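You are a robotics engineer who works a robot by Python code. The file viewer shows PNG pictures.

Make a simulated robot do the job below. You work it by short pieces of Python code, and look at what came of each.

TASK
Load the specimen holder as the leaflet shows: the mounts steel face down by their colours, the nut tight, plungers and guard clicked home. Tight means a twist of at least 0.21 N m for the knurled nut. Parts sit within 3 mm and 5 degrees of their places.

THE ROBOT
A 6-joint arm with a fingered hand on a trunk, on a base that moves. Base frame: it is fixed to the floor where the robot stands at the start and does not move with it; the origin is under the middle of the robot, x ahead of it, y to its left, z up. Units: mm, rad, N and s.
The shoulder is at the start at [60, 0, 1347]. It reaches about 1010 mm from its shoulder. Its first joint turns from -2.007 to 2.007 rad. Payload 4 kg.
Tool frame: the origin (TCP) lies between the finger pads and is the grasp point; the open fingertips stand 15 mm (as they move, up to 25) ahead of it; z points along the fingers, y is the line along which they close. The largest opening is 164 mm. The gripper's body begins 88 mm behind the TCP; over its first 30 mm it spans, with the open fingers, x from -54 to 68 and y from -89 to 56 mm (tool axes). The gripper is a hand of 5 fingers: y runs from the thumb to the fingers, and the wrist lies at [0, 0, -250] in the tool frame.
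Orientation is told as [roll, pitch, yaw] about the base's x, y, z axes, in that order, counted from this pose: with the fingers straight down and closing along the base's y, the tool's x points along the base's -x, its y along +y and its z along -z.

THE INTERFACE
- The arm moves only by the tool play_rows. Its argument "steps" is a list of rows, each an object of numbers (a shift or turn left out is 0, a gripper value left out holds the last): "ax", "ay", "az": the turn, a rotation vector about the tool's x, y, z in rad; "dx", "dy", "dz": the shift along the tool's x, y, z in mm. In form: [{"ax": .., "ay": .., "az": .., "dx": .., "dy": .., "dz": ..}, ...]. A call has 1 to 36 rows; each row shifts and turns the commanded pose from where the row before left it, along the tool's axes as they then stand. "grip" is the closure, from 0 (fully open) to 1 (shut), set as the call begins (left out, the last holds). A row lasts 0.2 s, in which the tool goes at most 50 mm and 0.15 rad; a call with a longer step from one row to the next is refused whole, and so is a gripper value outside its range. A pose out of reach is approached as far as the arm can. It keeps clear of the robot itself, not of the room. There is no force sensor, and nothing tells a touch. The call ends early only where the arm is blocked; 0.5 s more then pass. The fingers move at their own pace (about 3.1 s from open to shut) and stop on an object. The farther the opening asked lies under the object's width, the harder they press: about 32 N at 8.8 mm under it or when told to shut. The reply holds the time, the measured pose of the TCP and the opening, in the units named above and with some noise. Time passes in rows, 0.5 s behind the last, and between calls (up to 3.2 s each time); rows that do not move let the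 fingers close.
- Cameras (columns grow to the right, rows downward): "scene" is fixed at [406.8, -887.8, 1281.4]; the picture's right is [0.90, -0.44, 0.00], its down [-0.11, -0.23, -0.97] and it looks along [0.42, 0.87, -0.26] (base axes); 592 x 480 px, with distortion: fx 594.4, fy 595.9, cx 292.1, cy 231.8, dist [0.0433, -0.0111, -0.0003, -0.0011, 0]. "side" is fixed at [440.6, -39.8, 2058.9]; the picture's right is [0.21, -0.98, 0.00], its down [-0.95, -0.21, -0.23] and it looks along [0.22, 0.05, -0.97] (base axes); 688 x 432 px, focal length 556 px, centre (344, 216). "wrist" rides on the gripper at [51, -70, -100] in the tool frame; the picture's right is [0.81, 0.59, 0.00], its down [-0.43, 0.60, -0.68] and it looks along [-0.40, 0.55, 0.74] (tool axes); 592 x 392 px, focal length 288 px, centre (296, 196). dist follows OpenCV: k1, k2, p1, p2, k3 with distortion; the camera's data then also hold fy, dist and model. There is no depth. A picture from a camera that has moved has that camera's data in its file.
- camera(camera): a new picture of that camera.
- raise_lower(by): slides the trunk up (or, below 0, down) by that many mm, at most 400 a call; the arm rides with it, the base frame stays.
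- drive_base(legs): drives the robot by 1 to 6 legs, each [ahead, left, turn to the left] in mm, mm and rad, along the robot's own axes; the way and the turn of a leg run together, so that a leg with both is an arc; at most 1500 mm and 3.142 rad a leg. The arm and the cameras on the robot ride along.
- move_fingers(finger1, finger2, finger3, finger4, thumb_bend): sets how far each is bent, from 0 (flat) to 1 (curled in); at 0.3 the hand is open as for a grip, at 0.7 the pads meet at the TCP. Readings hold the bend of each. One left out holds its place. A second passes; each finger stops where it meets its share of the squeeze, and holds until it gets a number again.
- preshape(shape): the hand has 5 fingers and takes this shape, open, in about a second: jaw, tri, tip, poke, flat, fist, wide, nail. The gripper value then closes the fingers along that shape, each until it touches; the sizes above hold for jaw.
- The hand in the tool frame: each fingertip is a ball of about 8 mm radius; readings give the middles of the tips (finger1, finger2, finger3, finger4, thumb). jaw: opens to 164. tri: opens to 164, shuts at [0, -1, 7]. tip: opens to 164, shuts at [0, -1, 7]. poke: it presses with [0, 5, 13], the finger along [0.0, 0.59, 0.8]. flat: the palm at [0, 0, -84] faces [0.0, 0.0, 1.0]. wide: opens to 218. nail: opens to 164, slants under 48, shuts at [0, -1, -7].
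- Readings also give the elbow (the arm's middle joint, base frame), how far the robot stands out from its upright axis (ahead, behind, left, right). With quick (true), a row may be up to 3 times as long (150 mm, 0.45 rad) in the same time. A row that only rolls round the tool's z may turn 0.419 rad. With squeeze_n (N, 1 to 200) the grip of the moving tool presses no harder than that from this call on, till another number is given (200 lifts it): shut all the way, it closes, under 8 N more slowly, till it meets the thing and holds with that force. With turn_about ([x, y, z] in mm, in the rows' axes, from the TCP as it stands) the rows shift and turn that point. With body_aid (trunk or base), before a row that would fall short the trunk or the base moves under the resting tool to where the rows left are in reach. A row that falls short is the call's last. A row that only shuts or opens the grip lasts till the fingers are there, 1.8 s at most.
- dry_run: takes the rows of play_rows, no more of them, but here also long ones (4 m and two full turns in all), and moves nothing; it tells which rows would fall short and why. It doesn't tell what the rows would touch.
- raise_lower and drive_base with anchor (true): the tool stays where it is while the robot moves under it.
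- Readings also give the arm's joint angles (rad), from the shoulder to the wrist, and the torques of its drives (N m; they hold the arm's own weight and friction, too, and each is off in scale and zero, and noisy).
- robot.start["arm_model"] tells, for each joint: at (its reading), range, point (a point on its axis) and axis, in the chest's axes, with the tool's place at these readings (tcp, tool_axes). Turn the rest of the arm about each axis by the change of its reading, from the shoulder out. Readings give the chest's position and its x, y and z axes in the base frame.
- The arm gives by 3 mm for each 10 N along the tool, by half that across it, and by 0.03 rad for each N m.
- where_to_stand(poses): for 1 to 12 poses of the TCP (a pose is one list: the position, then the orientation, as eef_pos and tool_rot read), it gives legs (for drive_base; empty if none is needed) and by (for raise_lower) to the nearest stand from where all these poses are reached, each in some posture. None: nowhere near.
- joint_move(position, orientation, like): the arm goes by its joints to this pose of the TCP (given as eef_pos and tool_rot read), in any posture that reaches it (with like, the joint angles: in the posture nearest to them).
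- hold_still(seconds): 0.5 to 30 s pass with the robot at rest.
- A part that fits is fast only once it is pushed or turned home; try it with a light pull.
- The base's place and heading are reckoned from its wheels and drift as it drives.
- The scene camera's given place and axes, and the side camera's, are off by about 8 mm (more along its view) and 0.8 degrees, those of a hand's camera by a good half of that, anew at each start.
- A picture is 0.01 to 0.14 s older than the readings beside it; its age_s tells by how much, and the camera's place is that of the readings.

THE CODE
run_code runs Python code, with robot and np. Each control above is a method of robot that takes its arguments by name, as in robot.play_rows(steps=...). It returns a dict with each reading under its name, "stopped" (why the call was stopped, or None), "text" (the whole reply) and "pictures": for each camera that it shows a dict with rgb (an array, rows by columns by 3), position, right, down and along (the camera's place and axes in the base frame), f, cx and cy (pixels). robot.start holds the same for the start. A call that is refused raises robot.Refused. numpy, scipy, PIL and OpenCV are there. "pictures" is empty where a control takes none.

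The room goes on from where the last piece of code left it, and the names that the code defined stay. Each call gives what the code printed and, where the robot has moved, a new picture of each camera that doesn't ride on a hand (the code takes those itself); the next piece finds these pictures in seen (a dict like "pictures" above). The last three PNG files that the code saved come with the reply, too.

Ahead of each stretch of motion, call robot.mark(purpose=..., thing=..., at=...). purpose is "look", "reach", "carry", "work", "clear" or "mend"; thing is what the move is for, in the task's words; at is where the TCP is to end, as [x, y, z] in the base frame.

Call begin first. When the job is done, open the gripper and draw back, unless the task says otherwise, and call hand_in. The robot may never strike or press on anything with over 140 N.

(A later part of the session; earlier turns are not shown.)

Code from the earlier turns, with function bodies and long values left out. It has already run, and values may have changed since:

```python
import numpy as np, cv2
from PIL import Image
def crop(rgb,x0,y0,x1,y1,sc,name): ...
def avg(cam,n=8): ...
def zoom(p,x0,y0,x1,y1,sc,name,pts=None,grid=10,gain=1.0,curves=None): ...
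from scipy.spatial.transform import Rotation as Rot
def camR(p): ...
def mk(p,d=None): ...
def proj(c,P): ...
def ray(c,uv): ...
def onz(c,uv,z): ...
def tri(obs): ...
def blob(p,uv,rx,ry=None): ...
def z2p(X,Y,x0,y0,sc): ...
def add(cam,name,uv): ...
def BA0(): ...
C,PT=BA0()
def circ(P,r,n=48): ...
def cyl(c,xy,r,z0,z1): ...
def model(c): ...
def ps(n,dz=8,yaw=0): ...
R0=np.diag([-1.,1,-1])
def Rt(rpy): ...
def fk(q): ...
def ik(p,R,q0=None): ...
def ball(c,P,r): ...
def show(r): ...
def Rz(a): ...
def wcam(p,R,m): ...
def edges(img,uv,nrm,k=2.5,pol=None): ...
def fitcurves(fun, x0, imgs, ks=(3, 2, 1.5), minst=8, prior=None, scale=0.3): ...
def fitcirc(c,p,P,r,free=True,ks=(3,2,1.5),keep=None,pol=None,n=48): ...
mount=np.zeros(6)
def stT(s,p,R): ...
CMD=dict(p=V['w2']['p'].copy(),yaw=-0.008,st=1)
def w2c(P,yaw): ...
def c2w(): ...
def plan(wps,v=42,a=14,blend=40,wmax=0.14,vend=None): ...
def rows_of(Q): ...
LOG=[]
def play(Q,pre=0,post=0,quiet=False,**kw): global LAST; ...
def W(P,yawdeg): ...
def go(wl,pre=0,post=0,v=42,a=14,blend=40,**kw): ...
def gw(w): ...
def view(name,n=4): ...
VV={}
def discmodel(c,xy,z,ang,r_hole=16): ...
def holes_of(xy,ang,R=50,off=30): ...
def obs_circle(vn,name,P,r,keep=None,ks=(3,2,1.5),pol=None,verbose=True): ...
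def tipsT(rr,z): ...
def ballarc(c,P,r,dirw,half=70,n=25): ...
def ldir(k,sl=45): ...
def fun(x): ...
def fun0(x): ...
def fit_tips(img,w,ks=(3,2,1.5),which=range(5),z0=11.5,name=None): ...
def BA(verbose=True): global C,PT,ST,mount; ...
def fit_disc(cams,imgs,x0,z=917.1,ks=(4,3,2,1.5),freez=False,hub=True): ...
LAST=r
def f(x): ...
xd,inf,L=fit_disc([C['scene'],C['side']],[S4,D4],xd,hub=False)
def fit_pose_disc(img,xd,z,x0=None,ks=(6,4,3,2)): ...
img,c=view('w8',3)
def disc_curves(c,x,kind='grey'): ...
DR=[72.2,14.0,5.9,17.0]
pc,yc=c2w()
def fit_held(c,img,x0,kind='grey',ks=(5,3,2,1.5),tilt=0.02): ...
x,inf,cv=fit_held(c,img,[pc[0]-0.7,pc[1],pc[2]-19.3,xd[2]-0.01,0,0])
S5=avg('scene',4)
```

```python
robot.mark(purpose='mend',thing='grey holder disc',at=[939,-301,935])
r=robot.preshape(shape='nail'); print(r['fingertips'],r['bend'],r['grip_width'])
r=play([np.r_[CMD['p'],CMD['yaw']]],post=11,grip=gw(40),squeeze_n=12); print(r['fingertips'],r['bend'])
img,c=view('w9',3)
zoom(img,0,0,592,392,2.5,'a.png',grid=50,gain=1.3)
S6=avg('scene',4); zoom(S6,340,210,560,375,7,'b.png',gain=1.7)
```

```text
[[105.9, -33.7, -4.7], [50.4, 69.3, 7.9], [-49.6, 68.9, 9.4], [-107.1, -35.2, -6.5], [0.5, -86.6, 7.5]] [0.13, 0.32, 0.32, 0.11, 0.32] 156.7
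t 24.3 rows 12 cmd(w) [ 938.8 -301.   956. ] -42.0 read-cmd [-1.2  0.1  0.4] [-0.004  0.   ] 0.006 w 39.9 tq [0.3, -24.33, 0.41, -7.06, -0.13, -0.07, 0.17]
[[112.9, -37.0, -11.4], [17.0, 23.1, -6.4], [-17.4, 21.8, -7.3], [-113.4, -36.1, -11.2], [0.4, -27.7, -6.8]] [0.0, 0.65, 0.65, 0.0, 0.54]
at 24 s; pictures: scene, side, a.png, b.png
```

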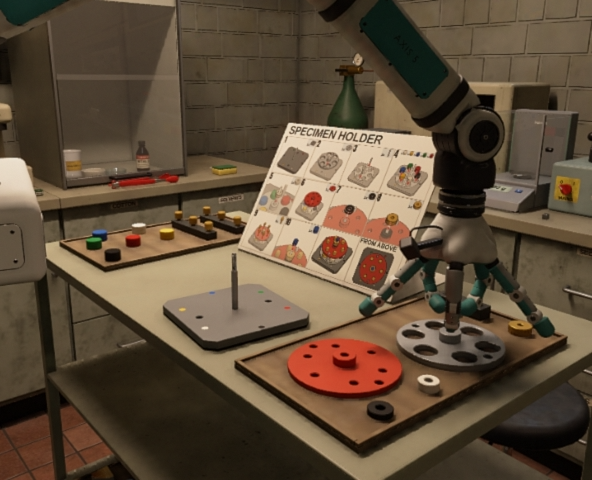

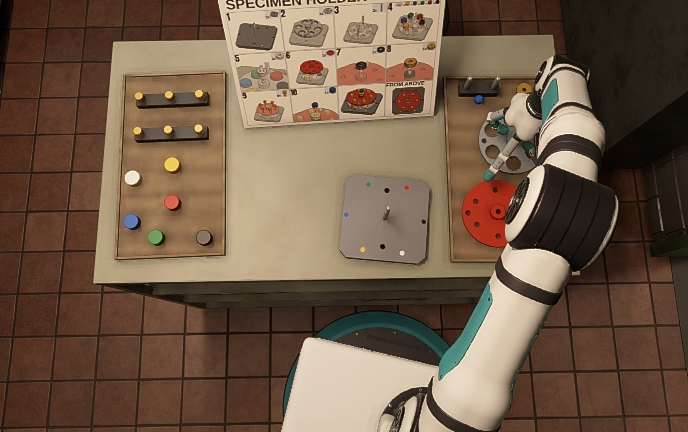

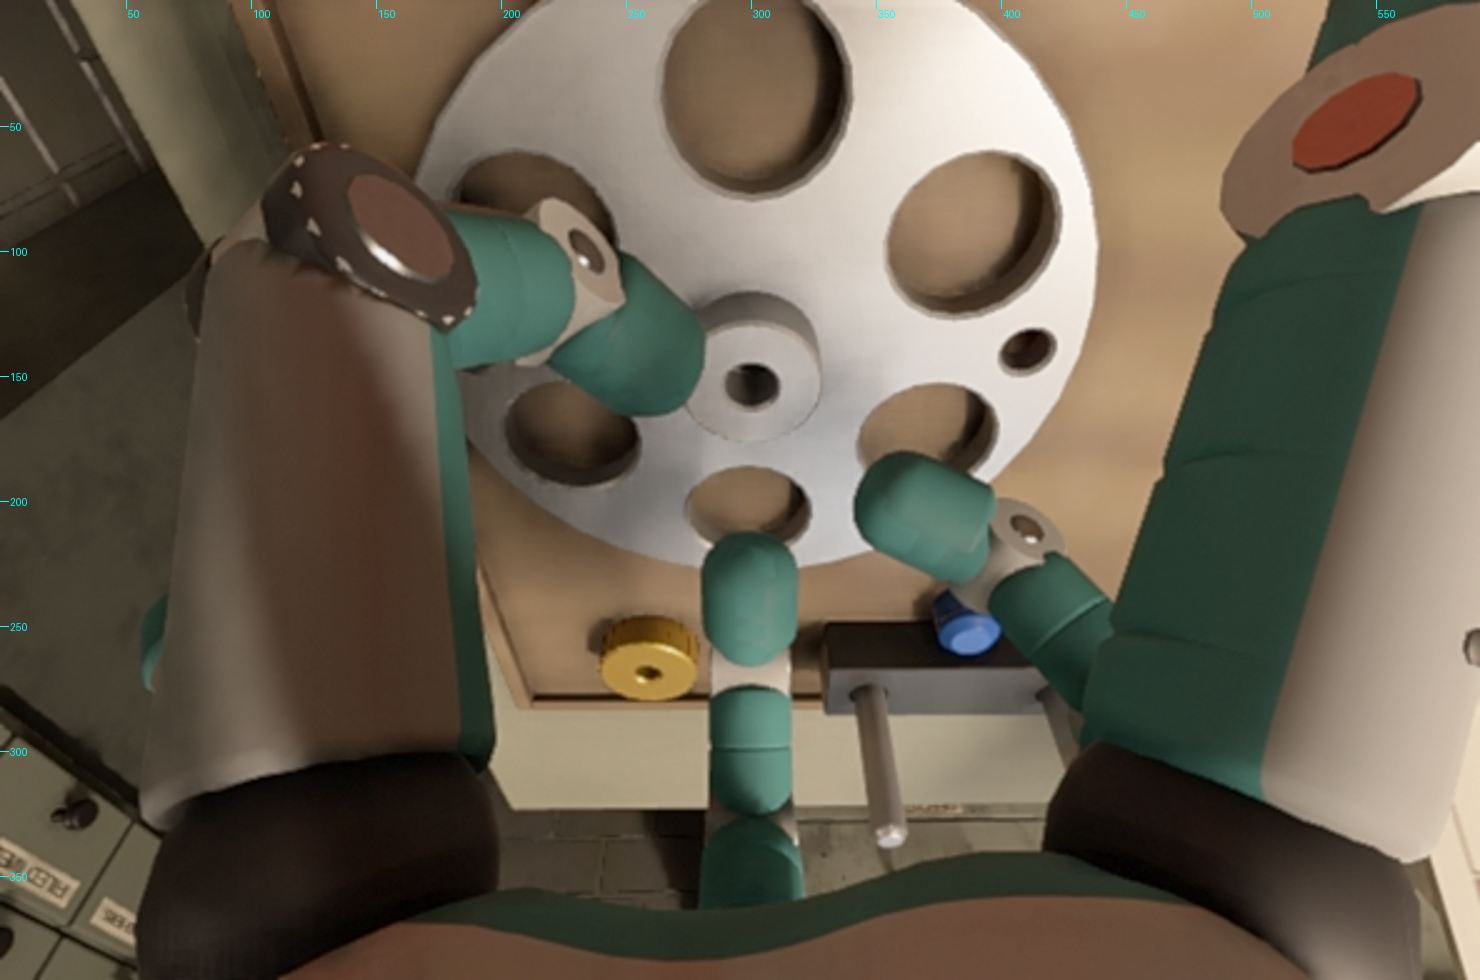

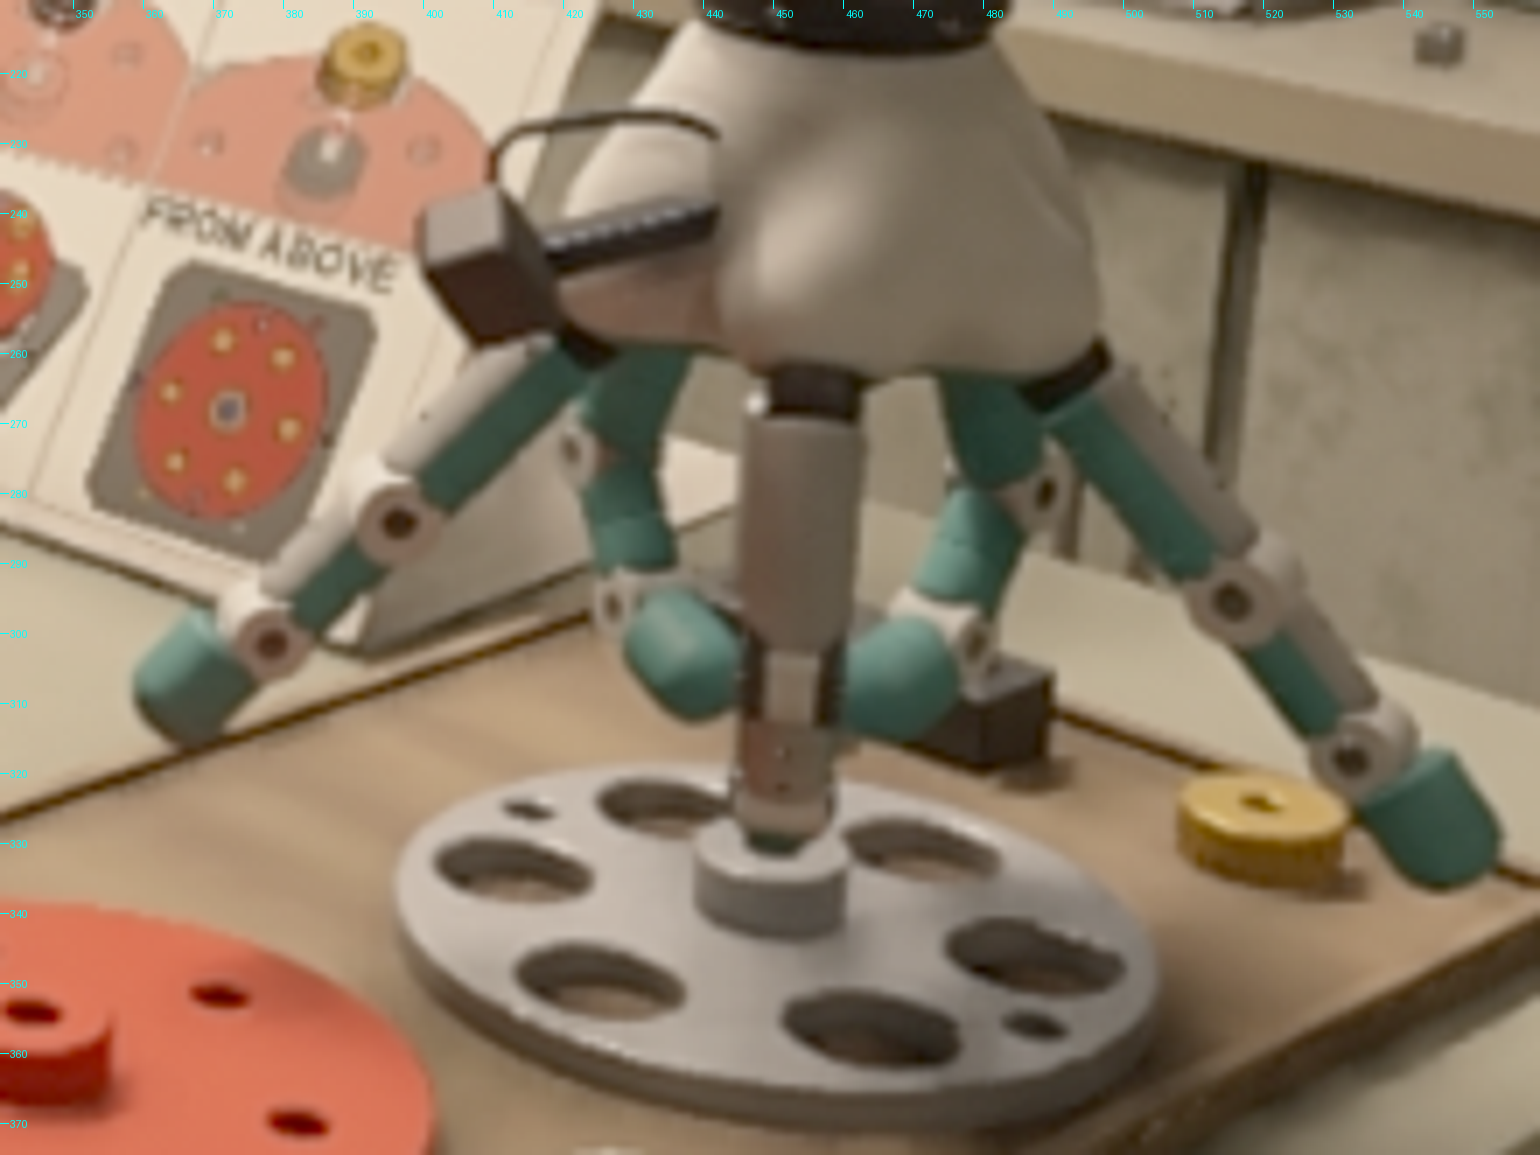

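```python
xd,inf,L=fit_disc([C['scene'],C['side']],[S6,avg('side',3)],xd,hub=False); print(xd,np.degrees(xd[2]),inf['med'])
def fit_pose_disc(img,xd,z,x0=None,ks=(6,4,3,2,1.5)):
    pc,yc=c2w()
    def f(x):
        c=wcam(pc+x[:3],Rot.from_rotvec(x[3:6]).as_matrix()@Rz(yc)@R0,mount)
        return [(0,u,None,None) for u in disc_curves(c,[xd[0],xd[1],z,xd[2],0,0])]
    x,inf=fitcurves(f,np.zeros(6) if x0 is None else x0,[img],ks=ks,prior=lambda y:y[3:]/[0.003,.003,.006]); return x,inf,[l[1] for l in f(x)]
img=VV['w9']['img']; pc,yc=c2w()
x,inf,cv=fit_pose_disc(img,xd,917.1); print(x.round(4),inf['med'])
p9=pc+x[:3]; R9=Rot.from_rotvec(x[3:6]).as_matrix()@Rz(yc)@R0; c9=wcam(p9,R9,mount)
def fun9(x):
    T=tipsT(x[1],x[0]); L=[]
    for k in(1,2,4):
        P=p9+R9@T[k]; L.append((0,ballarc(c9,P,x[2],R9@ldir(k,75),80),None,None))
        if k!=4: L.append((1,ballarc(C['scene'],P,x[2],R9@ldir(k,0),50),None,None))
    T=tipsT(x[4],x[3])
    for k in(0,3): L.append((1,ballarc(C['scene'],p9+R9@T[k],x[5],R9@ldir(k,-30),80),None,None))
    return L
y,inf=fitcurves(fun9,[0,30,10,-5,120,10],[img,S6],ks=(5,3,2,1.5)); print(y.round(2),inf['med'])
zoom(img,190,60,450,290,5,'a.png',gain=1.5,curves=cv+[l[1] for l in fun9(y) if l[0]==0])
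zoom(S6,345,270,560,350,7,'b.png',gain=1.7,curves=[l[1] for l in fun9(y) if l[0]==1])
```

```text
[ 938.12026802 -301.80561429   -1.3582926 ] -77.82443332528148 0.26
[ 3.3780e-01 -7.1180e-01 -1.1979e+00 -1.0000e-03  1.8000e-03  9.8000e-03] 0.37
[ -1.28  30.77  10.6  -10.49 119.09  10.51] 0.3
at 24 s; pictures: a.png, b.png
```

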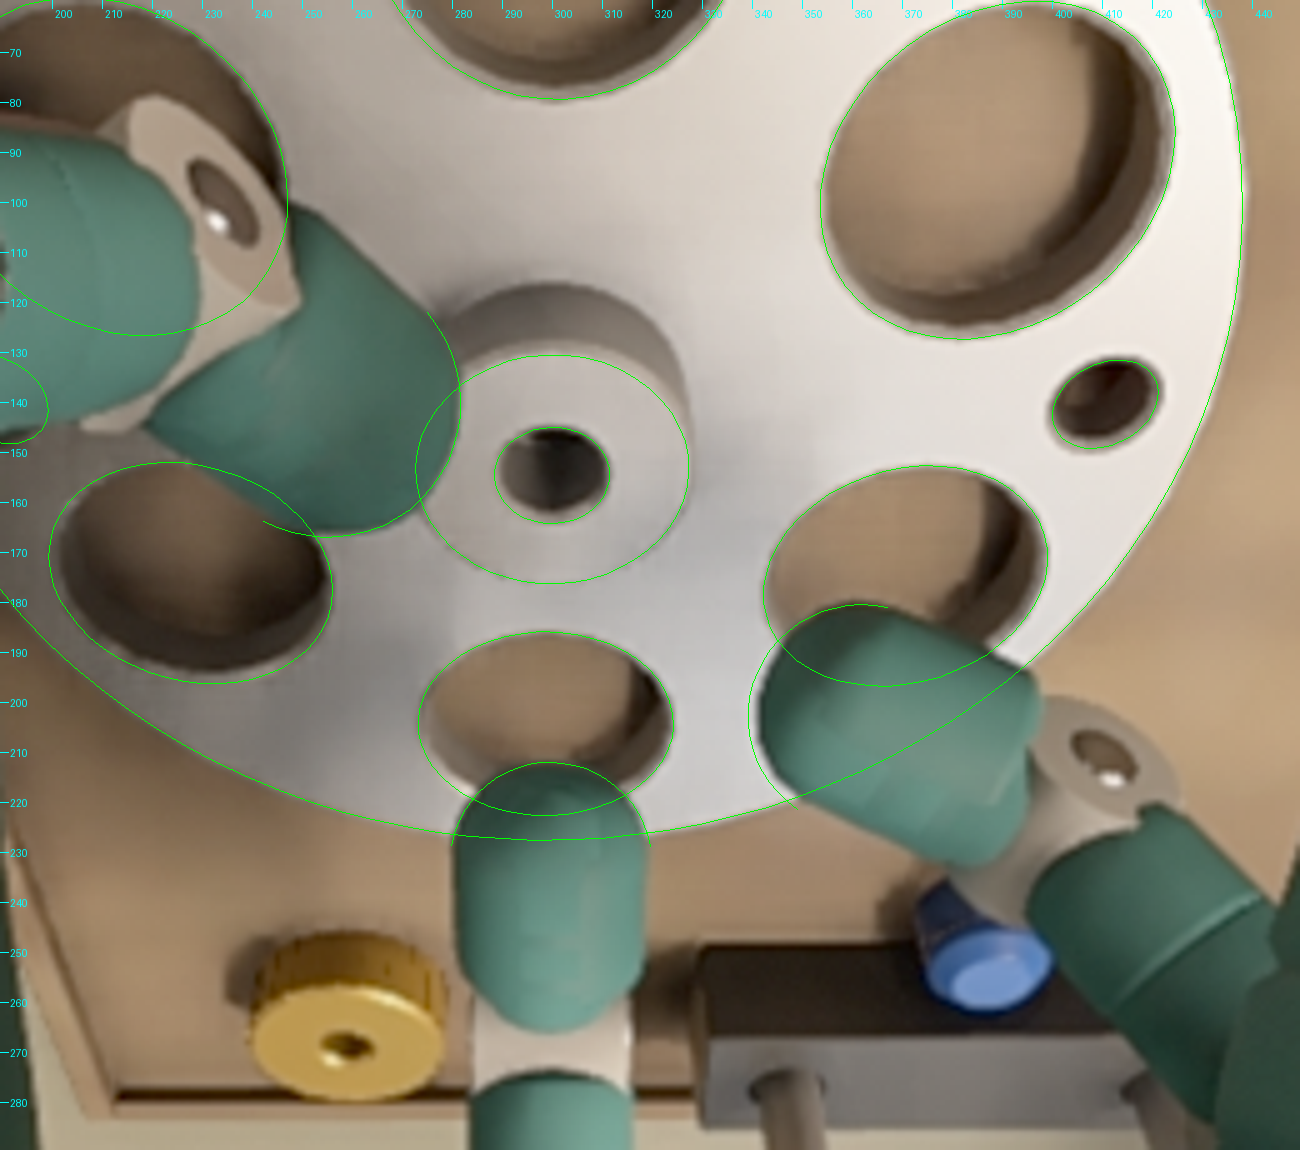

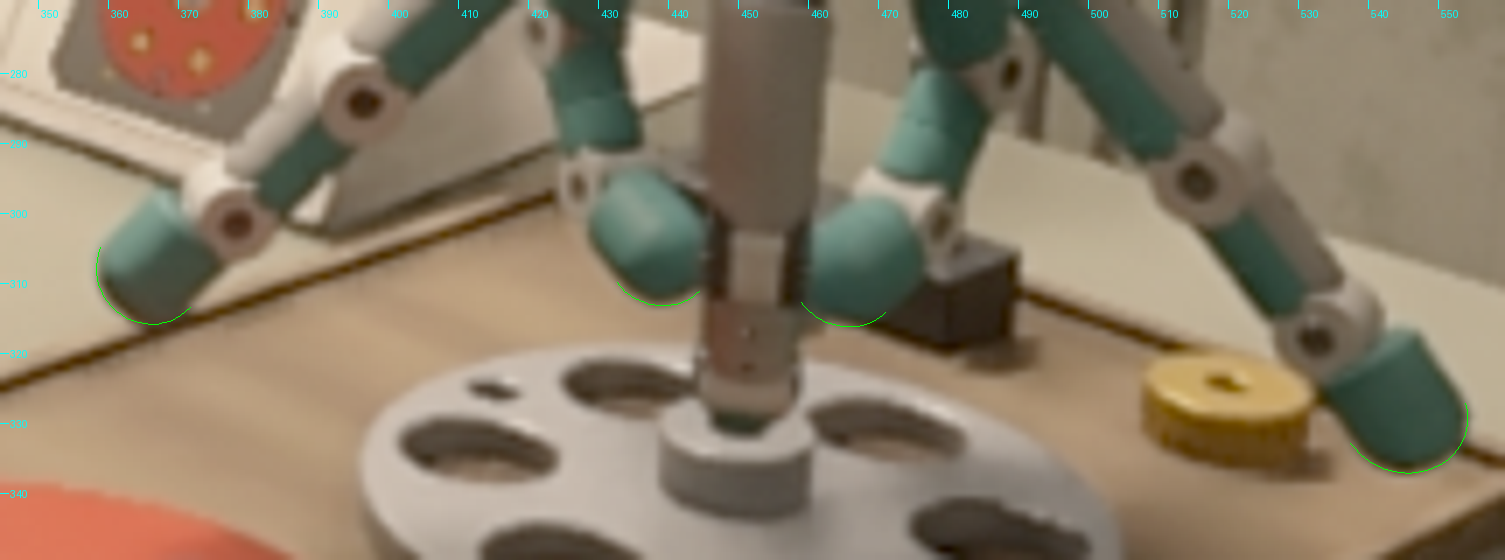

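```python
go([[937.8,-301.1,926.3,-42]],v=12,a=7); print(LAST['fingertips'])
r=play([np.r_[CMD['p'],CMD['yaw']]],post=3,grip=1.0,squeeze_n=15); print(r['fingertips'],r['bend'])
img,c=view('w10',1); img,c=view('w10',3)
x,inf,cv=fit_pose_disc(img,xd,917.1); print(x.round(4),inf['med'])
zoom(img,120,0,480,300,4,'a.png',grid=20,gain=1.5,curves=cv)
S5=avg('scene',4); zoom(S5,390,270,510,370,10,'b.png',gain=1.7)
```

```text
t 25.4 rows 4 cmd(w) [ 937.8 -301.1  926.3] -42.0 read-cmd [-1.4  0.7  0.9] [-0.004  0.002] 0.006 w 40.0 tq [0.52, -24.17, 0.55, -7.15, -0.12, -0.17, 0.15]
[[112.9, -37.0, -11.4], [17.0, 23.1, -6.4], [-17.4, 21.8, -7.3], [-113.4, -36.1, -11.2], [0.4, -27.7, -6.8]]
t 27.5 rows 4 cmd(w) [ 937.8 -301.1  926.3] -42.0 read-cmd [-1.6  0.5  0.6] [-0.004  0.002] 0.006 w 25.8 tq [0.14, -25.3, 0.47, -7.9, 0.03, -0.35, 0.14]
[[96.1, -31.9, 0.7], [10.6, 16.3, -6.8], [-12.0, 17.2, -7.5], [-93.1, -30.2, 2.7], [0.3, -20.5, -8.0]] [0.2, 0.71, 0.7, 0.23, 0.58]
[ 0.1882  0.472  -1.2667 -0.0015  0.0055  0.0106] 0.34
at 28 s; pictures: scene, side, a.png, b.png
```

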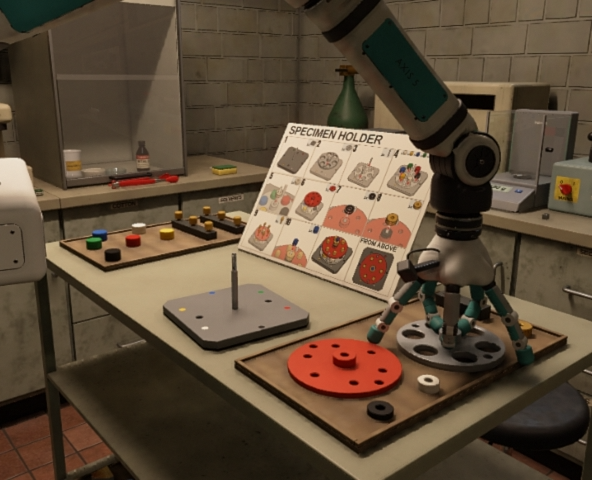

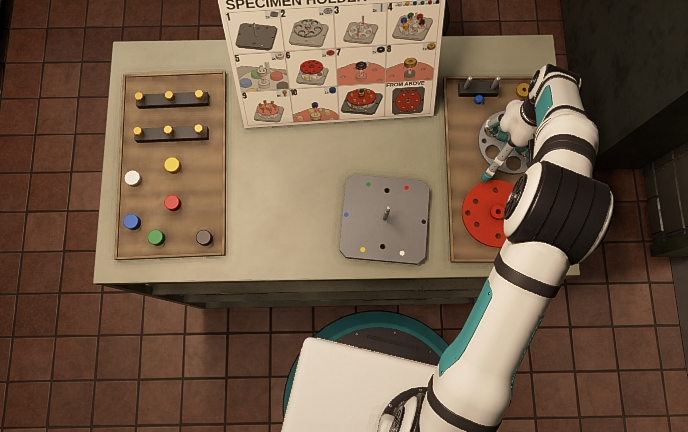

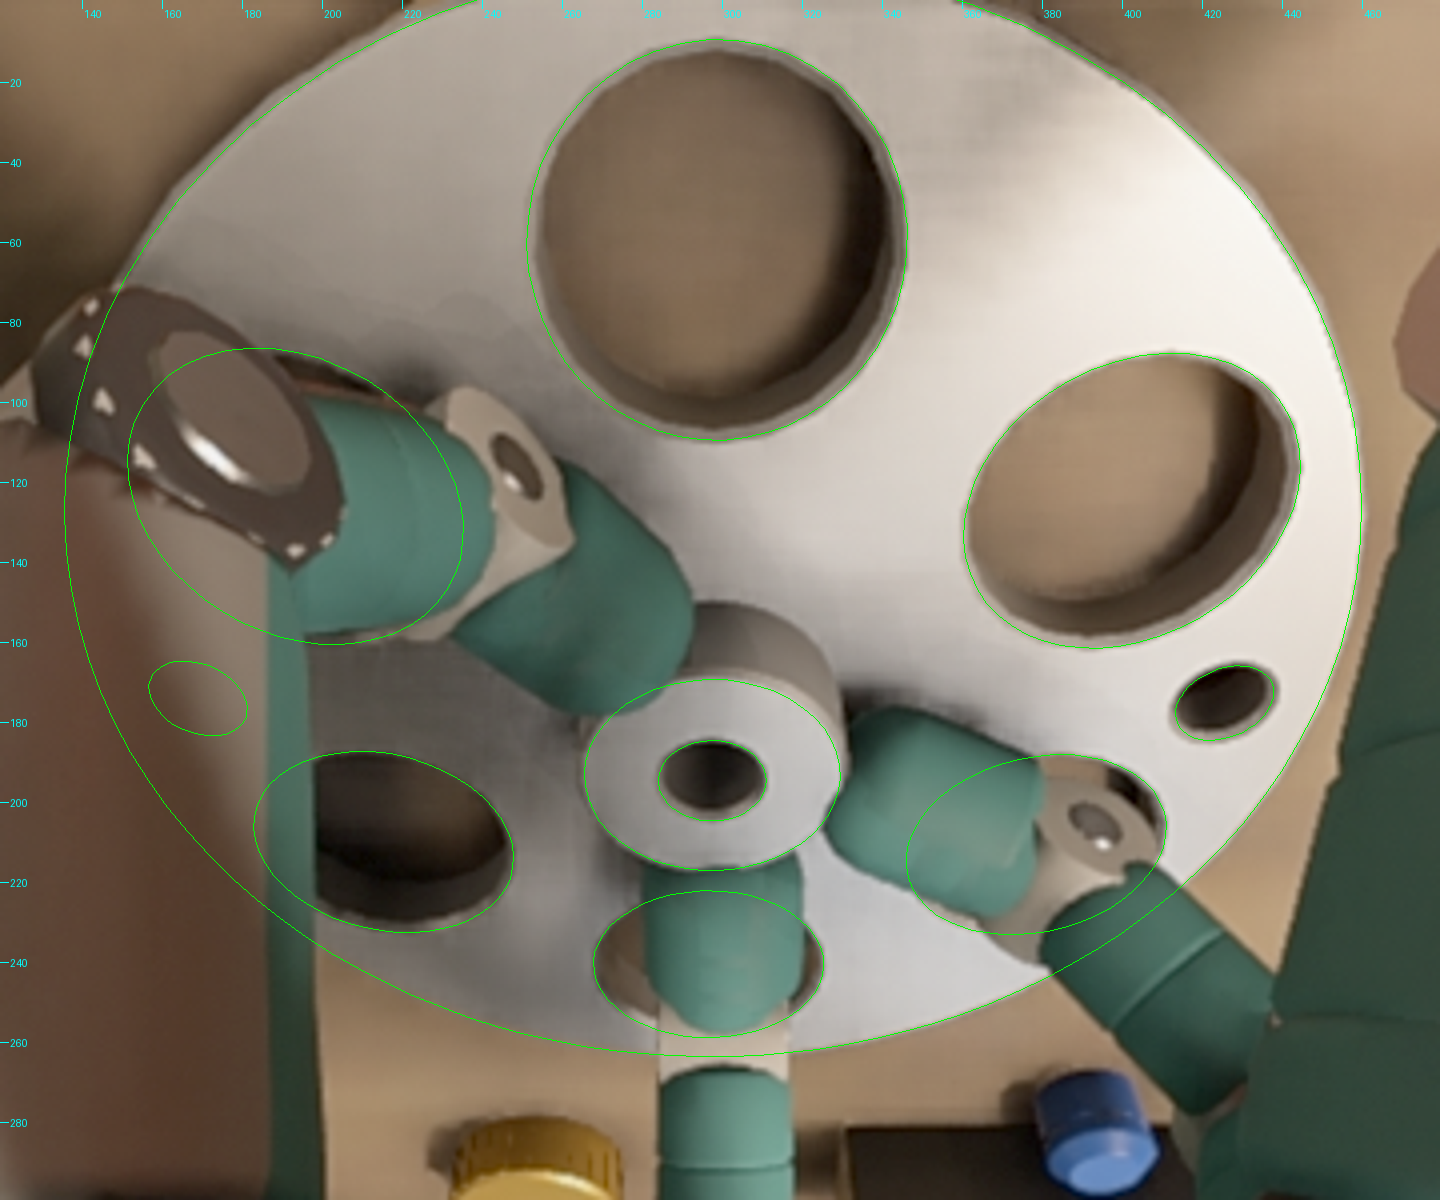

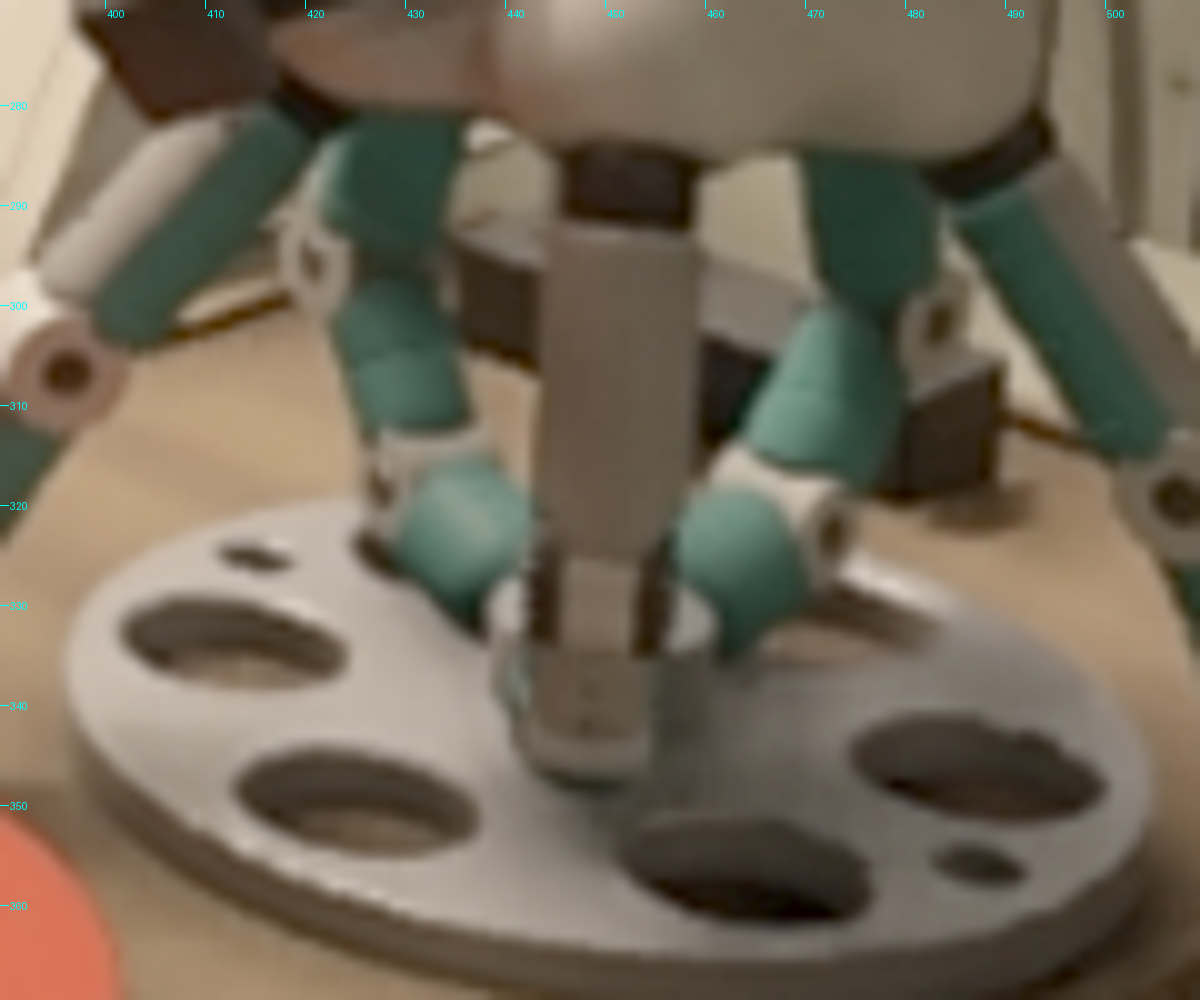

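```python
robot.mark(purpose='carry',thing='grey holder disc',at=[709,-66,935])
pc,yc=c2w()
go([[pc[0],pc[1],946,-42]],v=8,a=5)
print(LAST['fingertips'],LAST['bend'])
img,c=view('w11',1); img,c=view('w11',3)
pc,yc=c2w()
x,inf,cv=fit_held(c,img,[pc[0],pc[1]-1,pc[2]-8,xd[2]-0.01,0,0]); print((x[:3]-pc).round(2),np.degrees(x[3]).round(2),x[4:].round(4),inf['med'])
zoom(img,120,0,480,300,4,'a.png',grid=20,gain=1.5,curves=cv)
S5=avg('scene',4); zoom(S5,360,260,550,380,8,'b.png',gain=1.7,curves=disc_curves(C['scene'],x)[:1])
```

```text
t 28.8 rows 4 cmd(w) [ 937.8 -301.1  946. ] -42.0 read-cmd [-0.8 -0.2  0. ] [-0.004  0.002] 0.006 w 11.9 tq [0.4, -24.78, 0.5, -6.87, -0.14, -0.11, 0.18]
[[107.2, -33.4, -5.2], [7.6, 9.9, -8.2], [-8.0, 8.7, -8.9], [-105.2, -34.2, -5.5], [0.2, -11.8, -9.5]] [0.11, 0.74, 0.74, 0.13, 0.62]
[ 1.83 -0.83 -7.99] -79.46 [0.0148 0.0246] 0.71
at 29 s; pictures: scene, side, a.png, b.png
```

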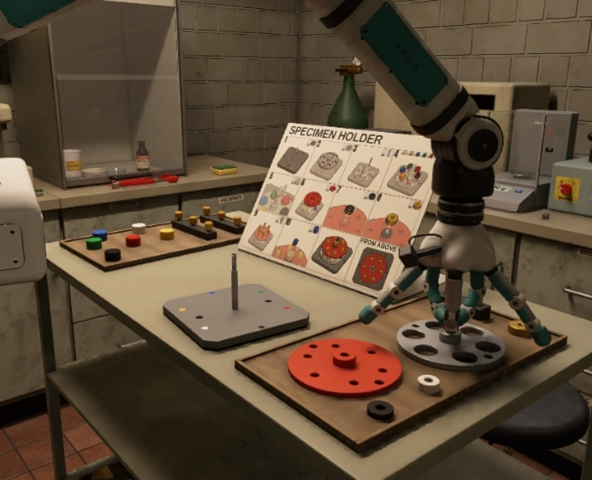

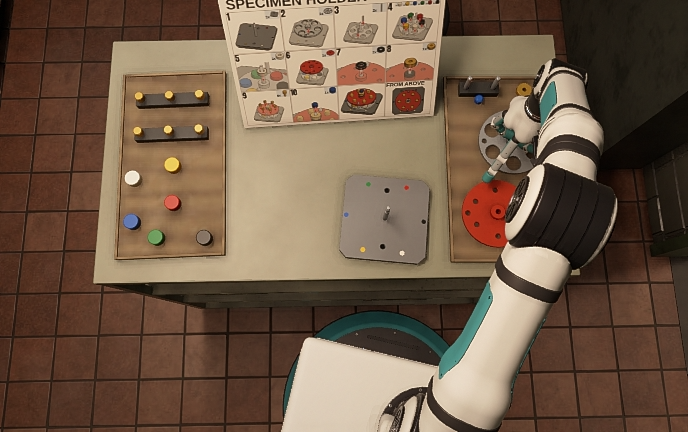

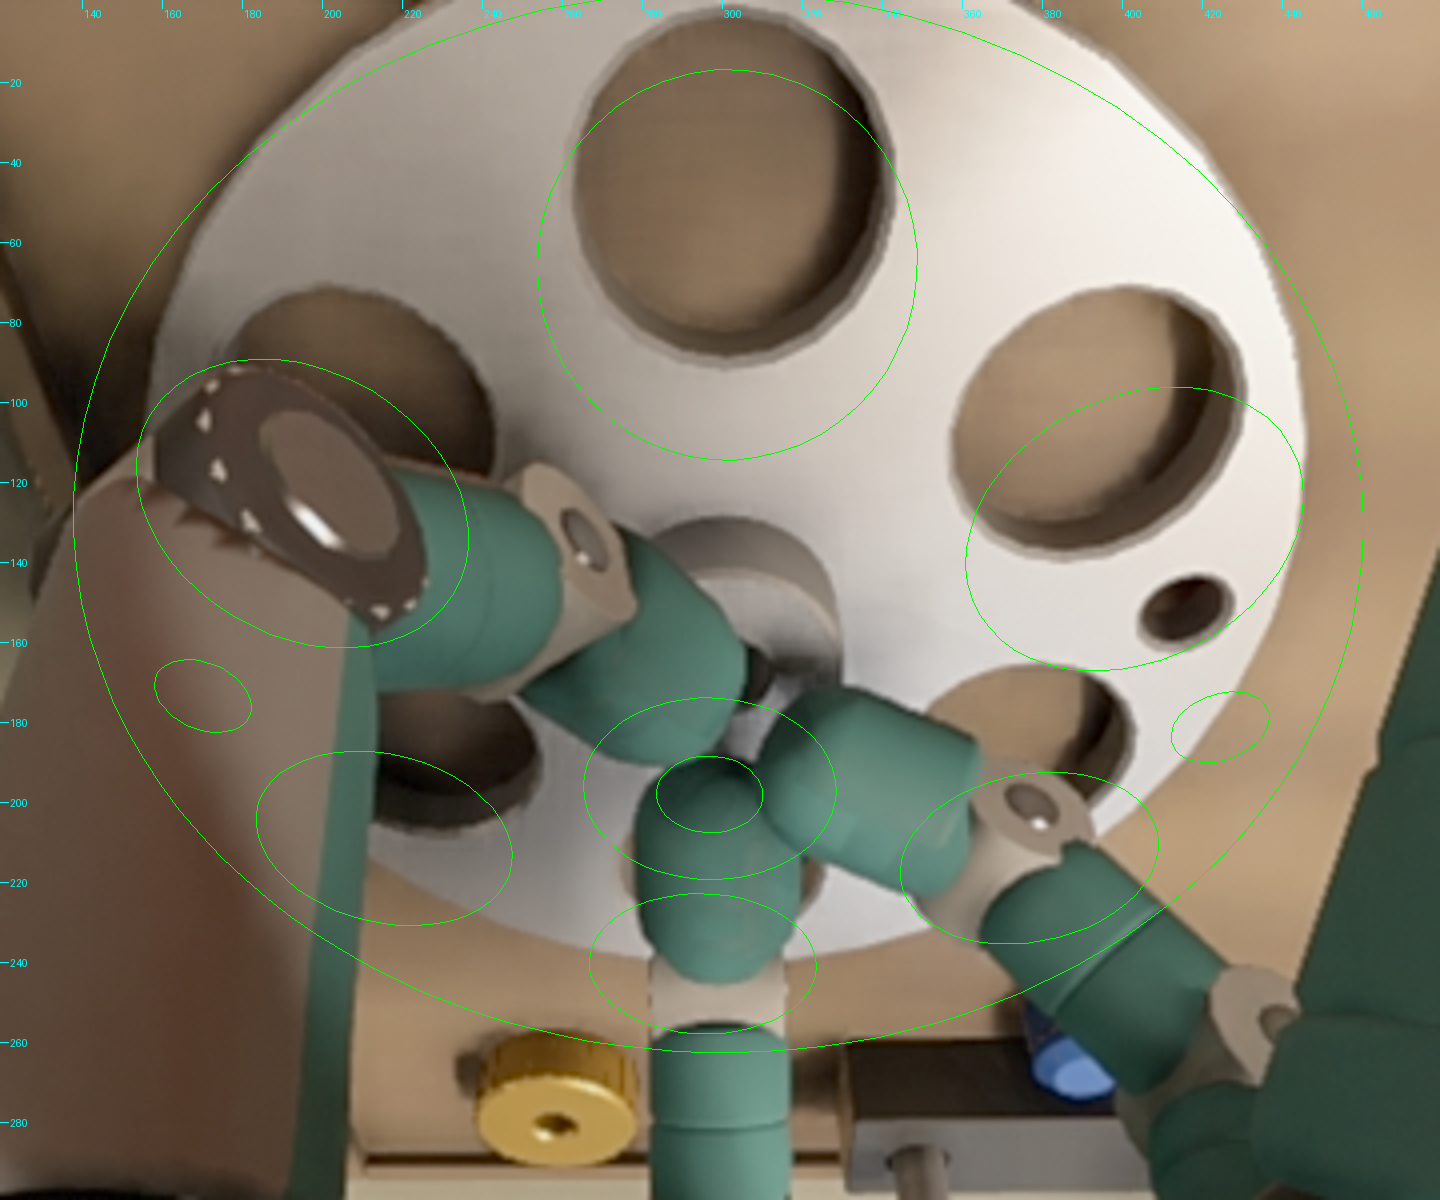

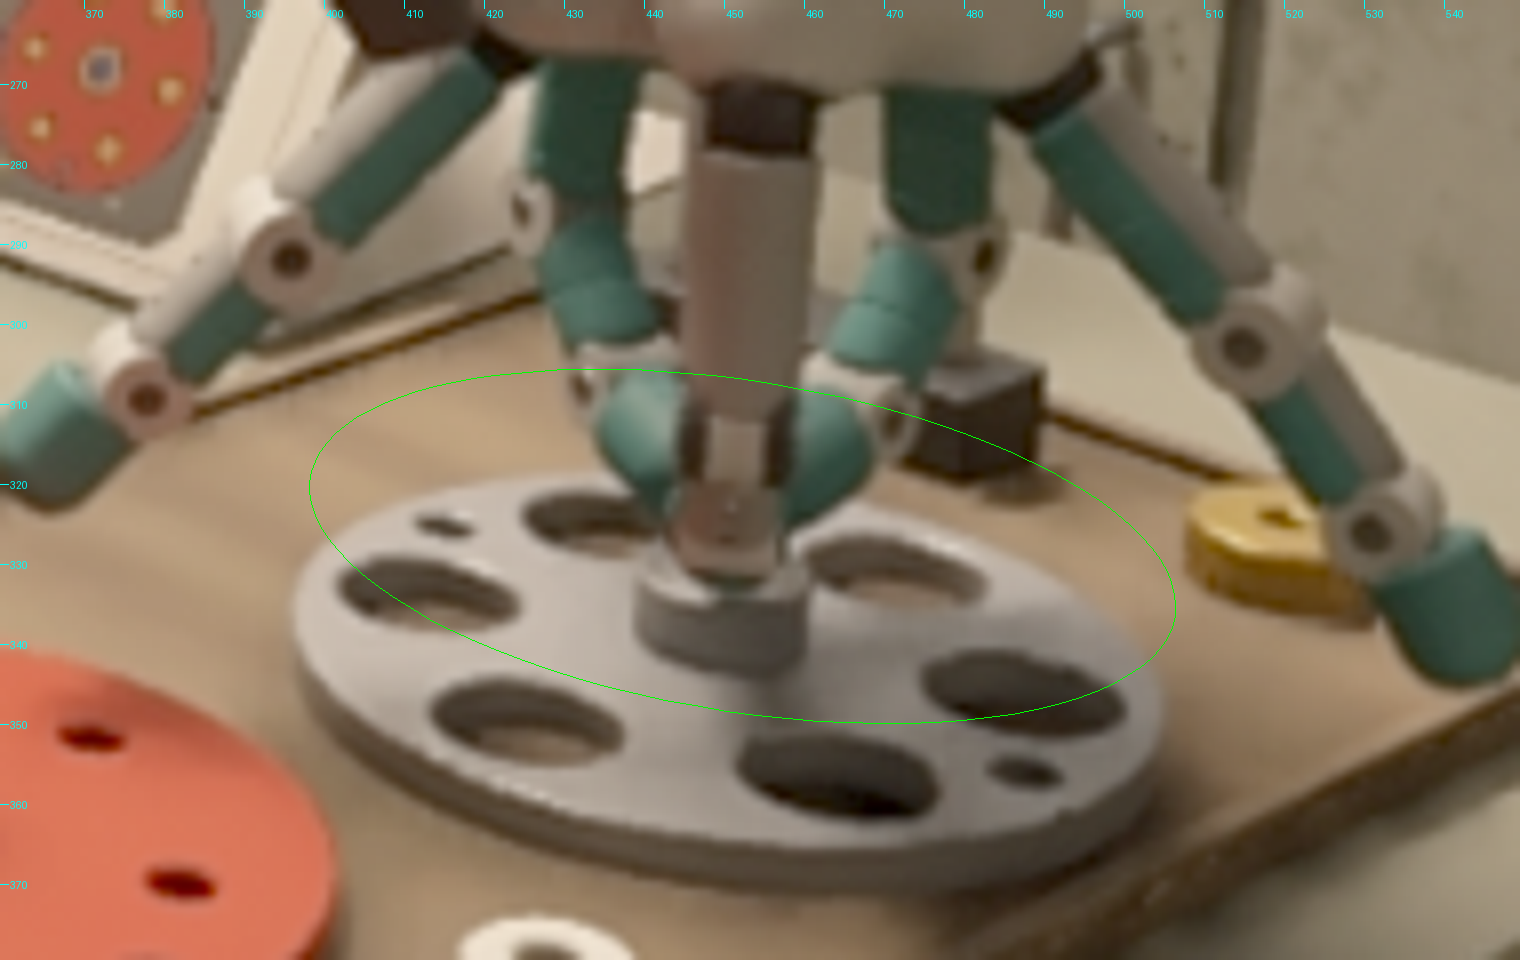

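```python
c0=wcam(np.zeros(3),np.eye(3),mount)
def fit_t(img,ks_,x0,sl,half=70):
    def f(x):
        T=tipsT(x[1],x[0]); return [(0,ballarc(c0,T[k],x[2],ldir(k,sl),half),None,None) for k in ks_]
    x,inf=fitcurves(f,x0,[img],ks=(5,3,2,1.5),prior=lambda y:np.array([(y[2]-10.3)*2])); return x,inf,[l[1] for l in f(x)]
ims=[]
for n,ks_,x0,sl in(('w7',(0,1,3,4),[9,24,10.3],55),('w10',(1,4),[-2,23,10.3],80),('w9',(1,2,4),[-1,30,10.3],80),('w11',(1,2,4),[-4,13,10.3],80)):
    x,inf,cv=fit_t(VV[n]['img'],ks_,x0,sl,80); print(n,x.round(2),inf['med'],VV[n]['r']['fingertips'])
    zoom(VV[n]['img'],220,110,400,250,4.2,'t.png',grid=20,gain=1.6,curves=cv); ims.append(np.array(Image.open('t.png')))
Image.fromarray(np.vstack([np.hstack(ims[:2]),np.hstack(ims[2:])])).save('a.png')
for p_,y_,r_ in LOG: print(r_['time_s'],p_.round(1),r_['eef_pos'],r_['grip_width'],r_['joint torques'])
```

```text
w7 [11.12 22.14 10.06] 0.49 [[19.5, -6.8, 5.0], [12.3, 16.6, 4.3], [-11.4, 16.4, 5.1], [-18.8, -5.1, 4.0], [0.1, -19.8, 5.1]]
w10 [-1.19 22.5  10.27] 0.36 [[96.1, -31.9, 0.7], [10.6, 16.3, -6.8], [-12.0, 17.2, -7.5], [-93.1, -30.2, 2.7], [0.3, -20.5, -8.0]]
w9 [-1.   30.69 10.56] 0.38 [[112.9, -37.0, -11.4], [17.0, 23.1, -6.4], [-17.4, 21.8, -7.3], [-113.4, -36.1, -11.2], [0.4, -27.7, -6.8]]
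w11 [-0.82 14.34 10.41] 0.55 [[107.2, -33.4, -5.2], [7.6, 9.9, -8.2], [-8.0, 8.7, -8.9], [-105.2, -34.2, -5.5], [0.2, -11.8, -9.5]]
7.3 [ 939.8 -275.7  971.8] [938.3, -275.4, 973.3] 53.0 [0.5, -24.03, 0.65, -6.98, -0.08, -0.15, 0.16]
8.6 [ 940.2 -275.6  938.9] [937.6, -277.3, 938.7] 39.1 [0.27, -24.76, 0.44, -6.76, -0.16, -0.18, 0.2]
13.6 [ 940.2 -275.6  954.7] [937.5, -277.1, 954.9] 0.0 [0.41, -23.97, 0.52, -6.98, -0.11, -0.15, 0.19]
15.4 [ 940.6 -303.5  932.7] [940.1, -304.3, 937.4] 46.2 [1.06, -15.01, 0.56, -3.8, -0.32, -0.45, 0.14]
16.9 [ 940.6 -303.5  936.2] [940.1, -303.9, 937.0] 30.8 [1.25, -22.67, 0.57, -6.05, -0.47, -0.18, 0.21]
18.2 [ 940.6 -303.5  955.7] [940.2, -304.6, 959.0] 27.6 [0.04, -23.07, 0.59, -6.97, -0.17, -0.17, 0.24]
24.3 [ 940.6 -303.5  955.7] [939.4, -303.4, 956.1] 39.9 [0.3, -24.33, 0.41, -7.06, -0.13, -0.07, 0.17]
25.4 [ 939.6 -303.6  926. ] [938.2, -302.9, 926.9] 40.0 [0.52, -24.17, 0.55, -7.15, -0.12, -0.17, 0.15]
27.5 [ 939.6 -303.6  926. ] [938.0, -303.1, 926.6] 25.8 [0.14, -25.3, 0.47, -7.9, 0.03, -0.35, 0.14]
28.8 [ 939.6 -303.6  945.7] [938.8, -303.8, 945.7] 11.9 [0.4, -24.78, 0.5, -6.87, -0.14, -0.11, 0.18]
at 29 s; pictures: t.png, a.png
```

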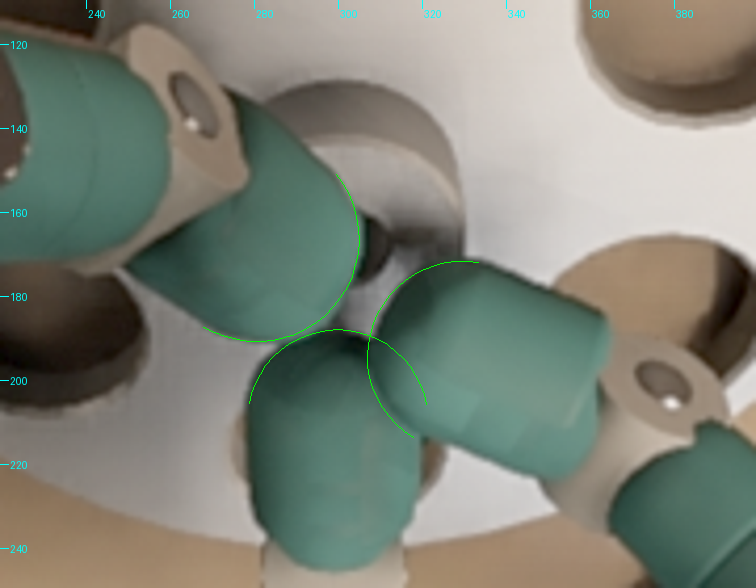

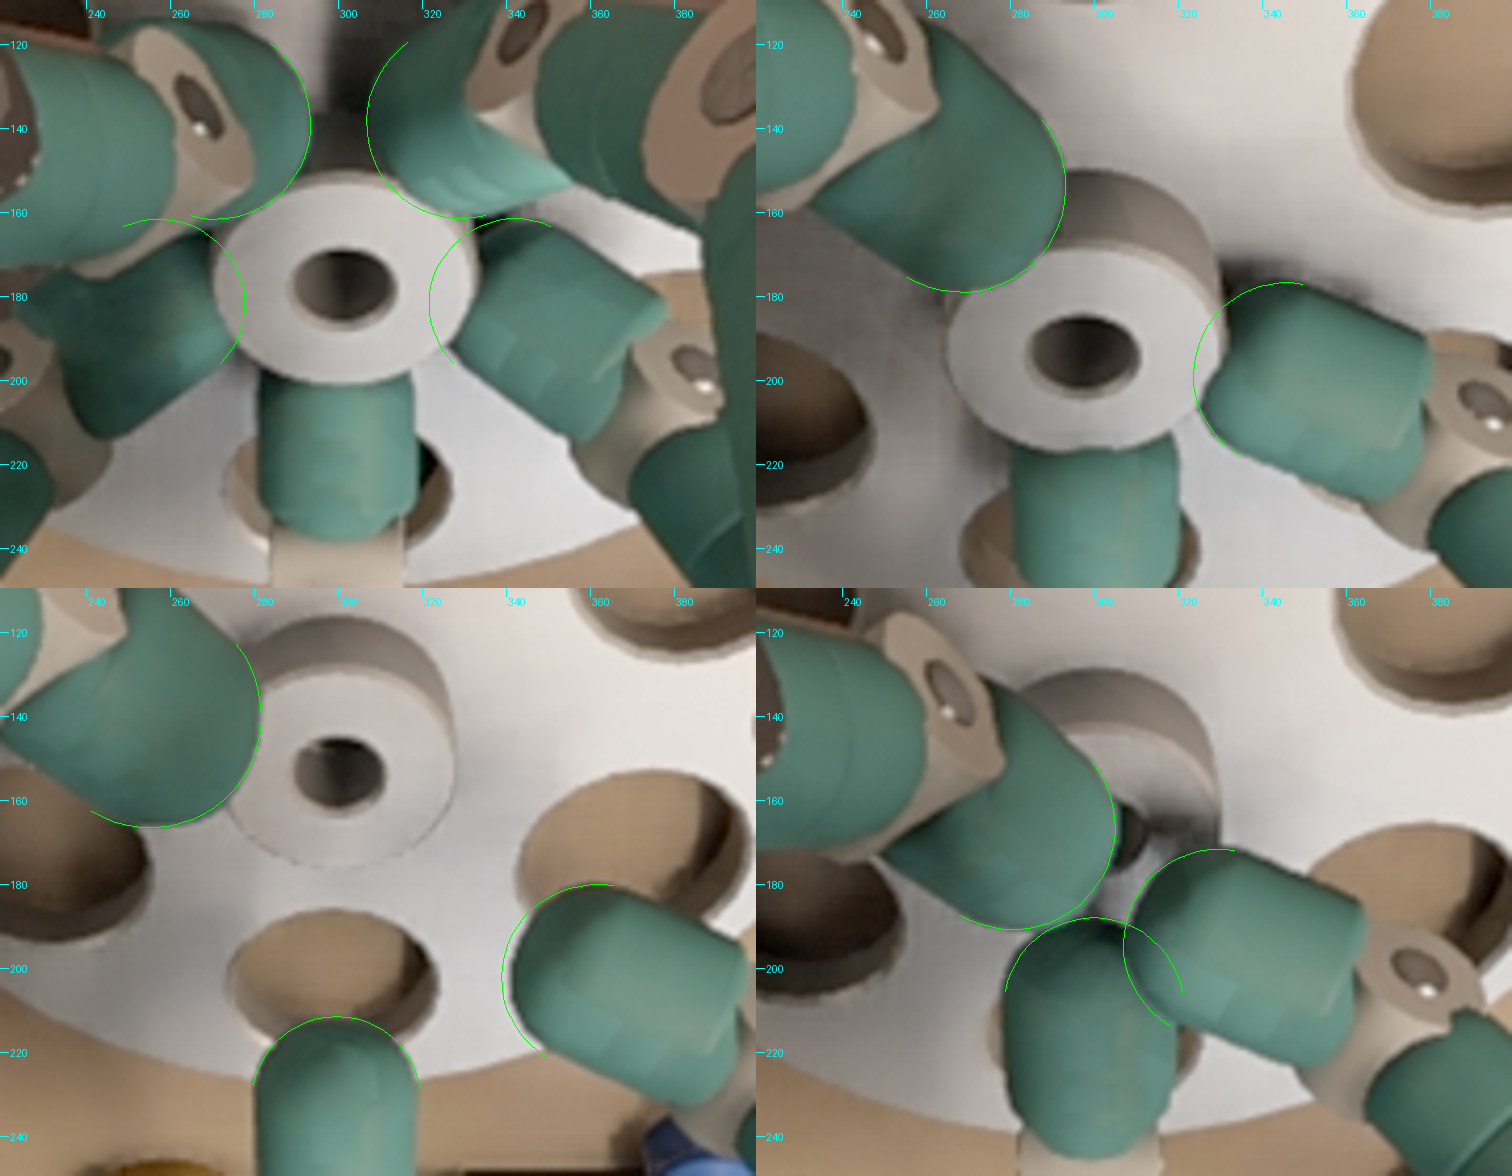

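```python
robot.mark(purpose='mend',thing='grey holder disc',at=[938,-301,923])
S7=avg('scene',4)
xd,inf,L=fit_disc([C['scene'],C['side']],[S7,avg('side',3)],xd,hub=False); print(xd,np.degrees(xd[2]),inf['med'])
x,inf,cv=fit_pose_disc(VV['w11']['img'],xd,917.1); print(x.round(4),inf['med'])
go([[xd[0]-x[0],xd[1]-x[1],921,-42]],v=10,a=6,pre=2,grip=gw(40)); print(LAST['fingertips'])
img,c=view('w12',1); img,c=view('w12',3)
x,inf,cv=fit_pose_disc(img,xd,917.1); print(x.round(4),inf['med'])
zoom(img,120,0,480,300,4,'a.png',grid=20,gain=1.5,curves=cv)
S5=avg('scene',4); zoom(S5,390,270,510,370,10,'b.png',gain=1.7)
```

```text
[ 938.29040129 -301.91293145   -1.35610022] -77.69881918609661 0.28
[ 1.2970e-01 -1.2902e+00 -1.4884e+00 -2.0000e-04  7.0000e-04  9.4000e-03] 0.4
t 31.3 rows 6 cmd(w) [ 938.2 -300.6  921. ] -42.0 read-cmd [-0.5 -1.1  2.8] [-0.002  0.   ] 0.006 w 40.2 tq [1.08, -20.73, 0.52, -5.66, -0.15, -0.3, 0.15]
[[113.0, -37.1, -10.8], [16.2, 23.4, -8.5], [-16.7, 22.7, -7.9], [-112.8, -37.1, -11.7], [-0.7, -28.2, -6.5]]
[ 8.7730e-01 -1.9037e+00  1.2629e+00 -1.7000e-03  4.1000e-03  1.0500e-02] 0.36
at 31 s; pictures: scene, side, a.png, b.png
```

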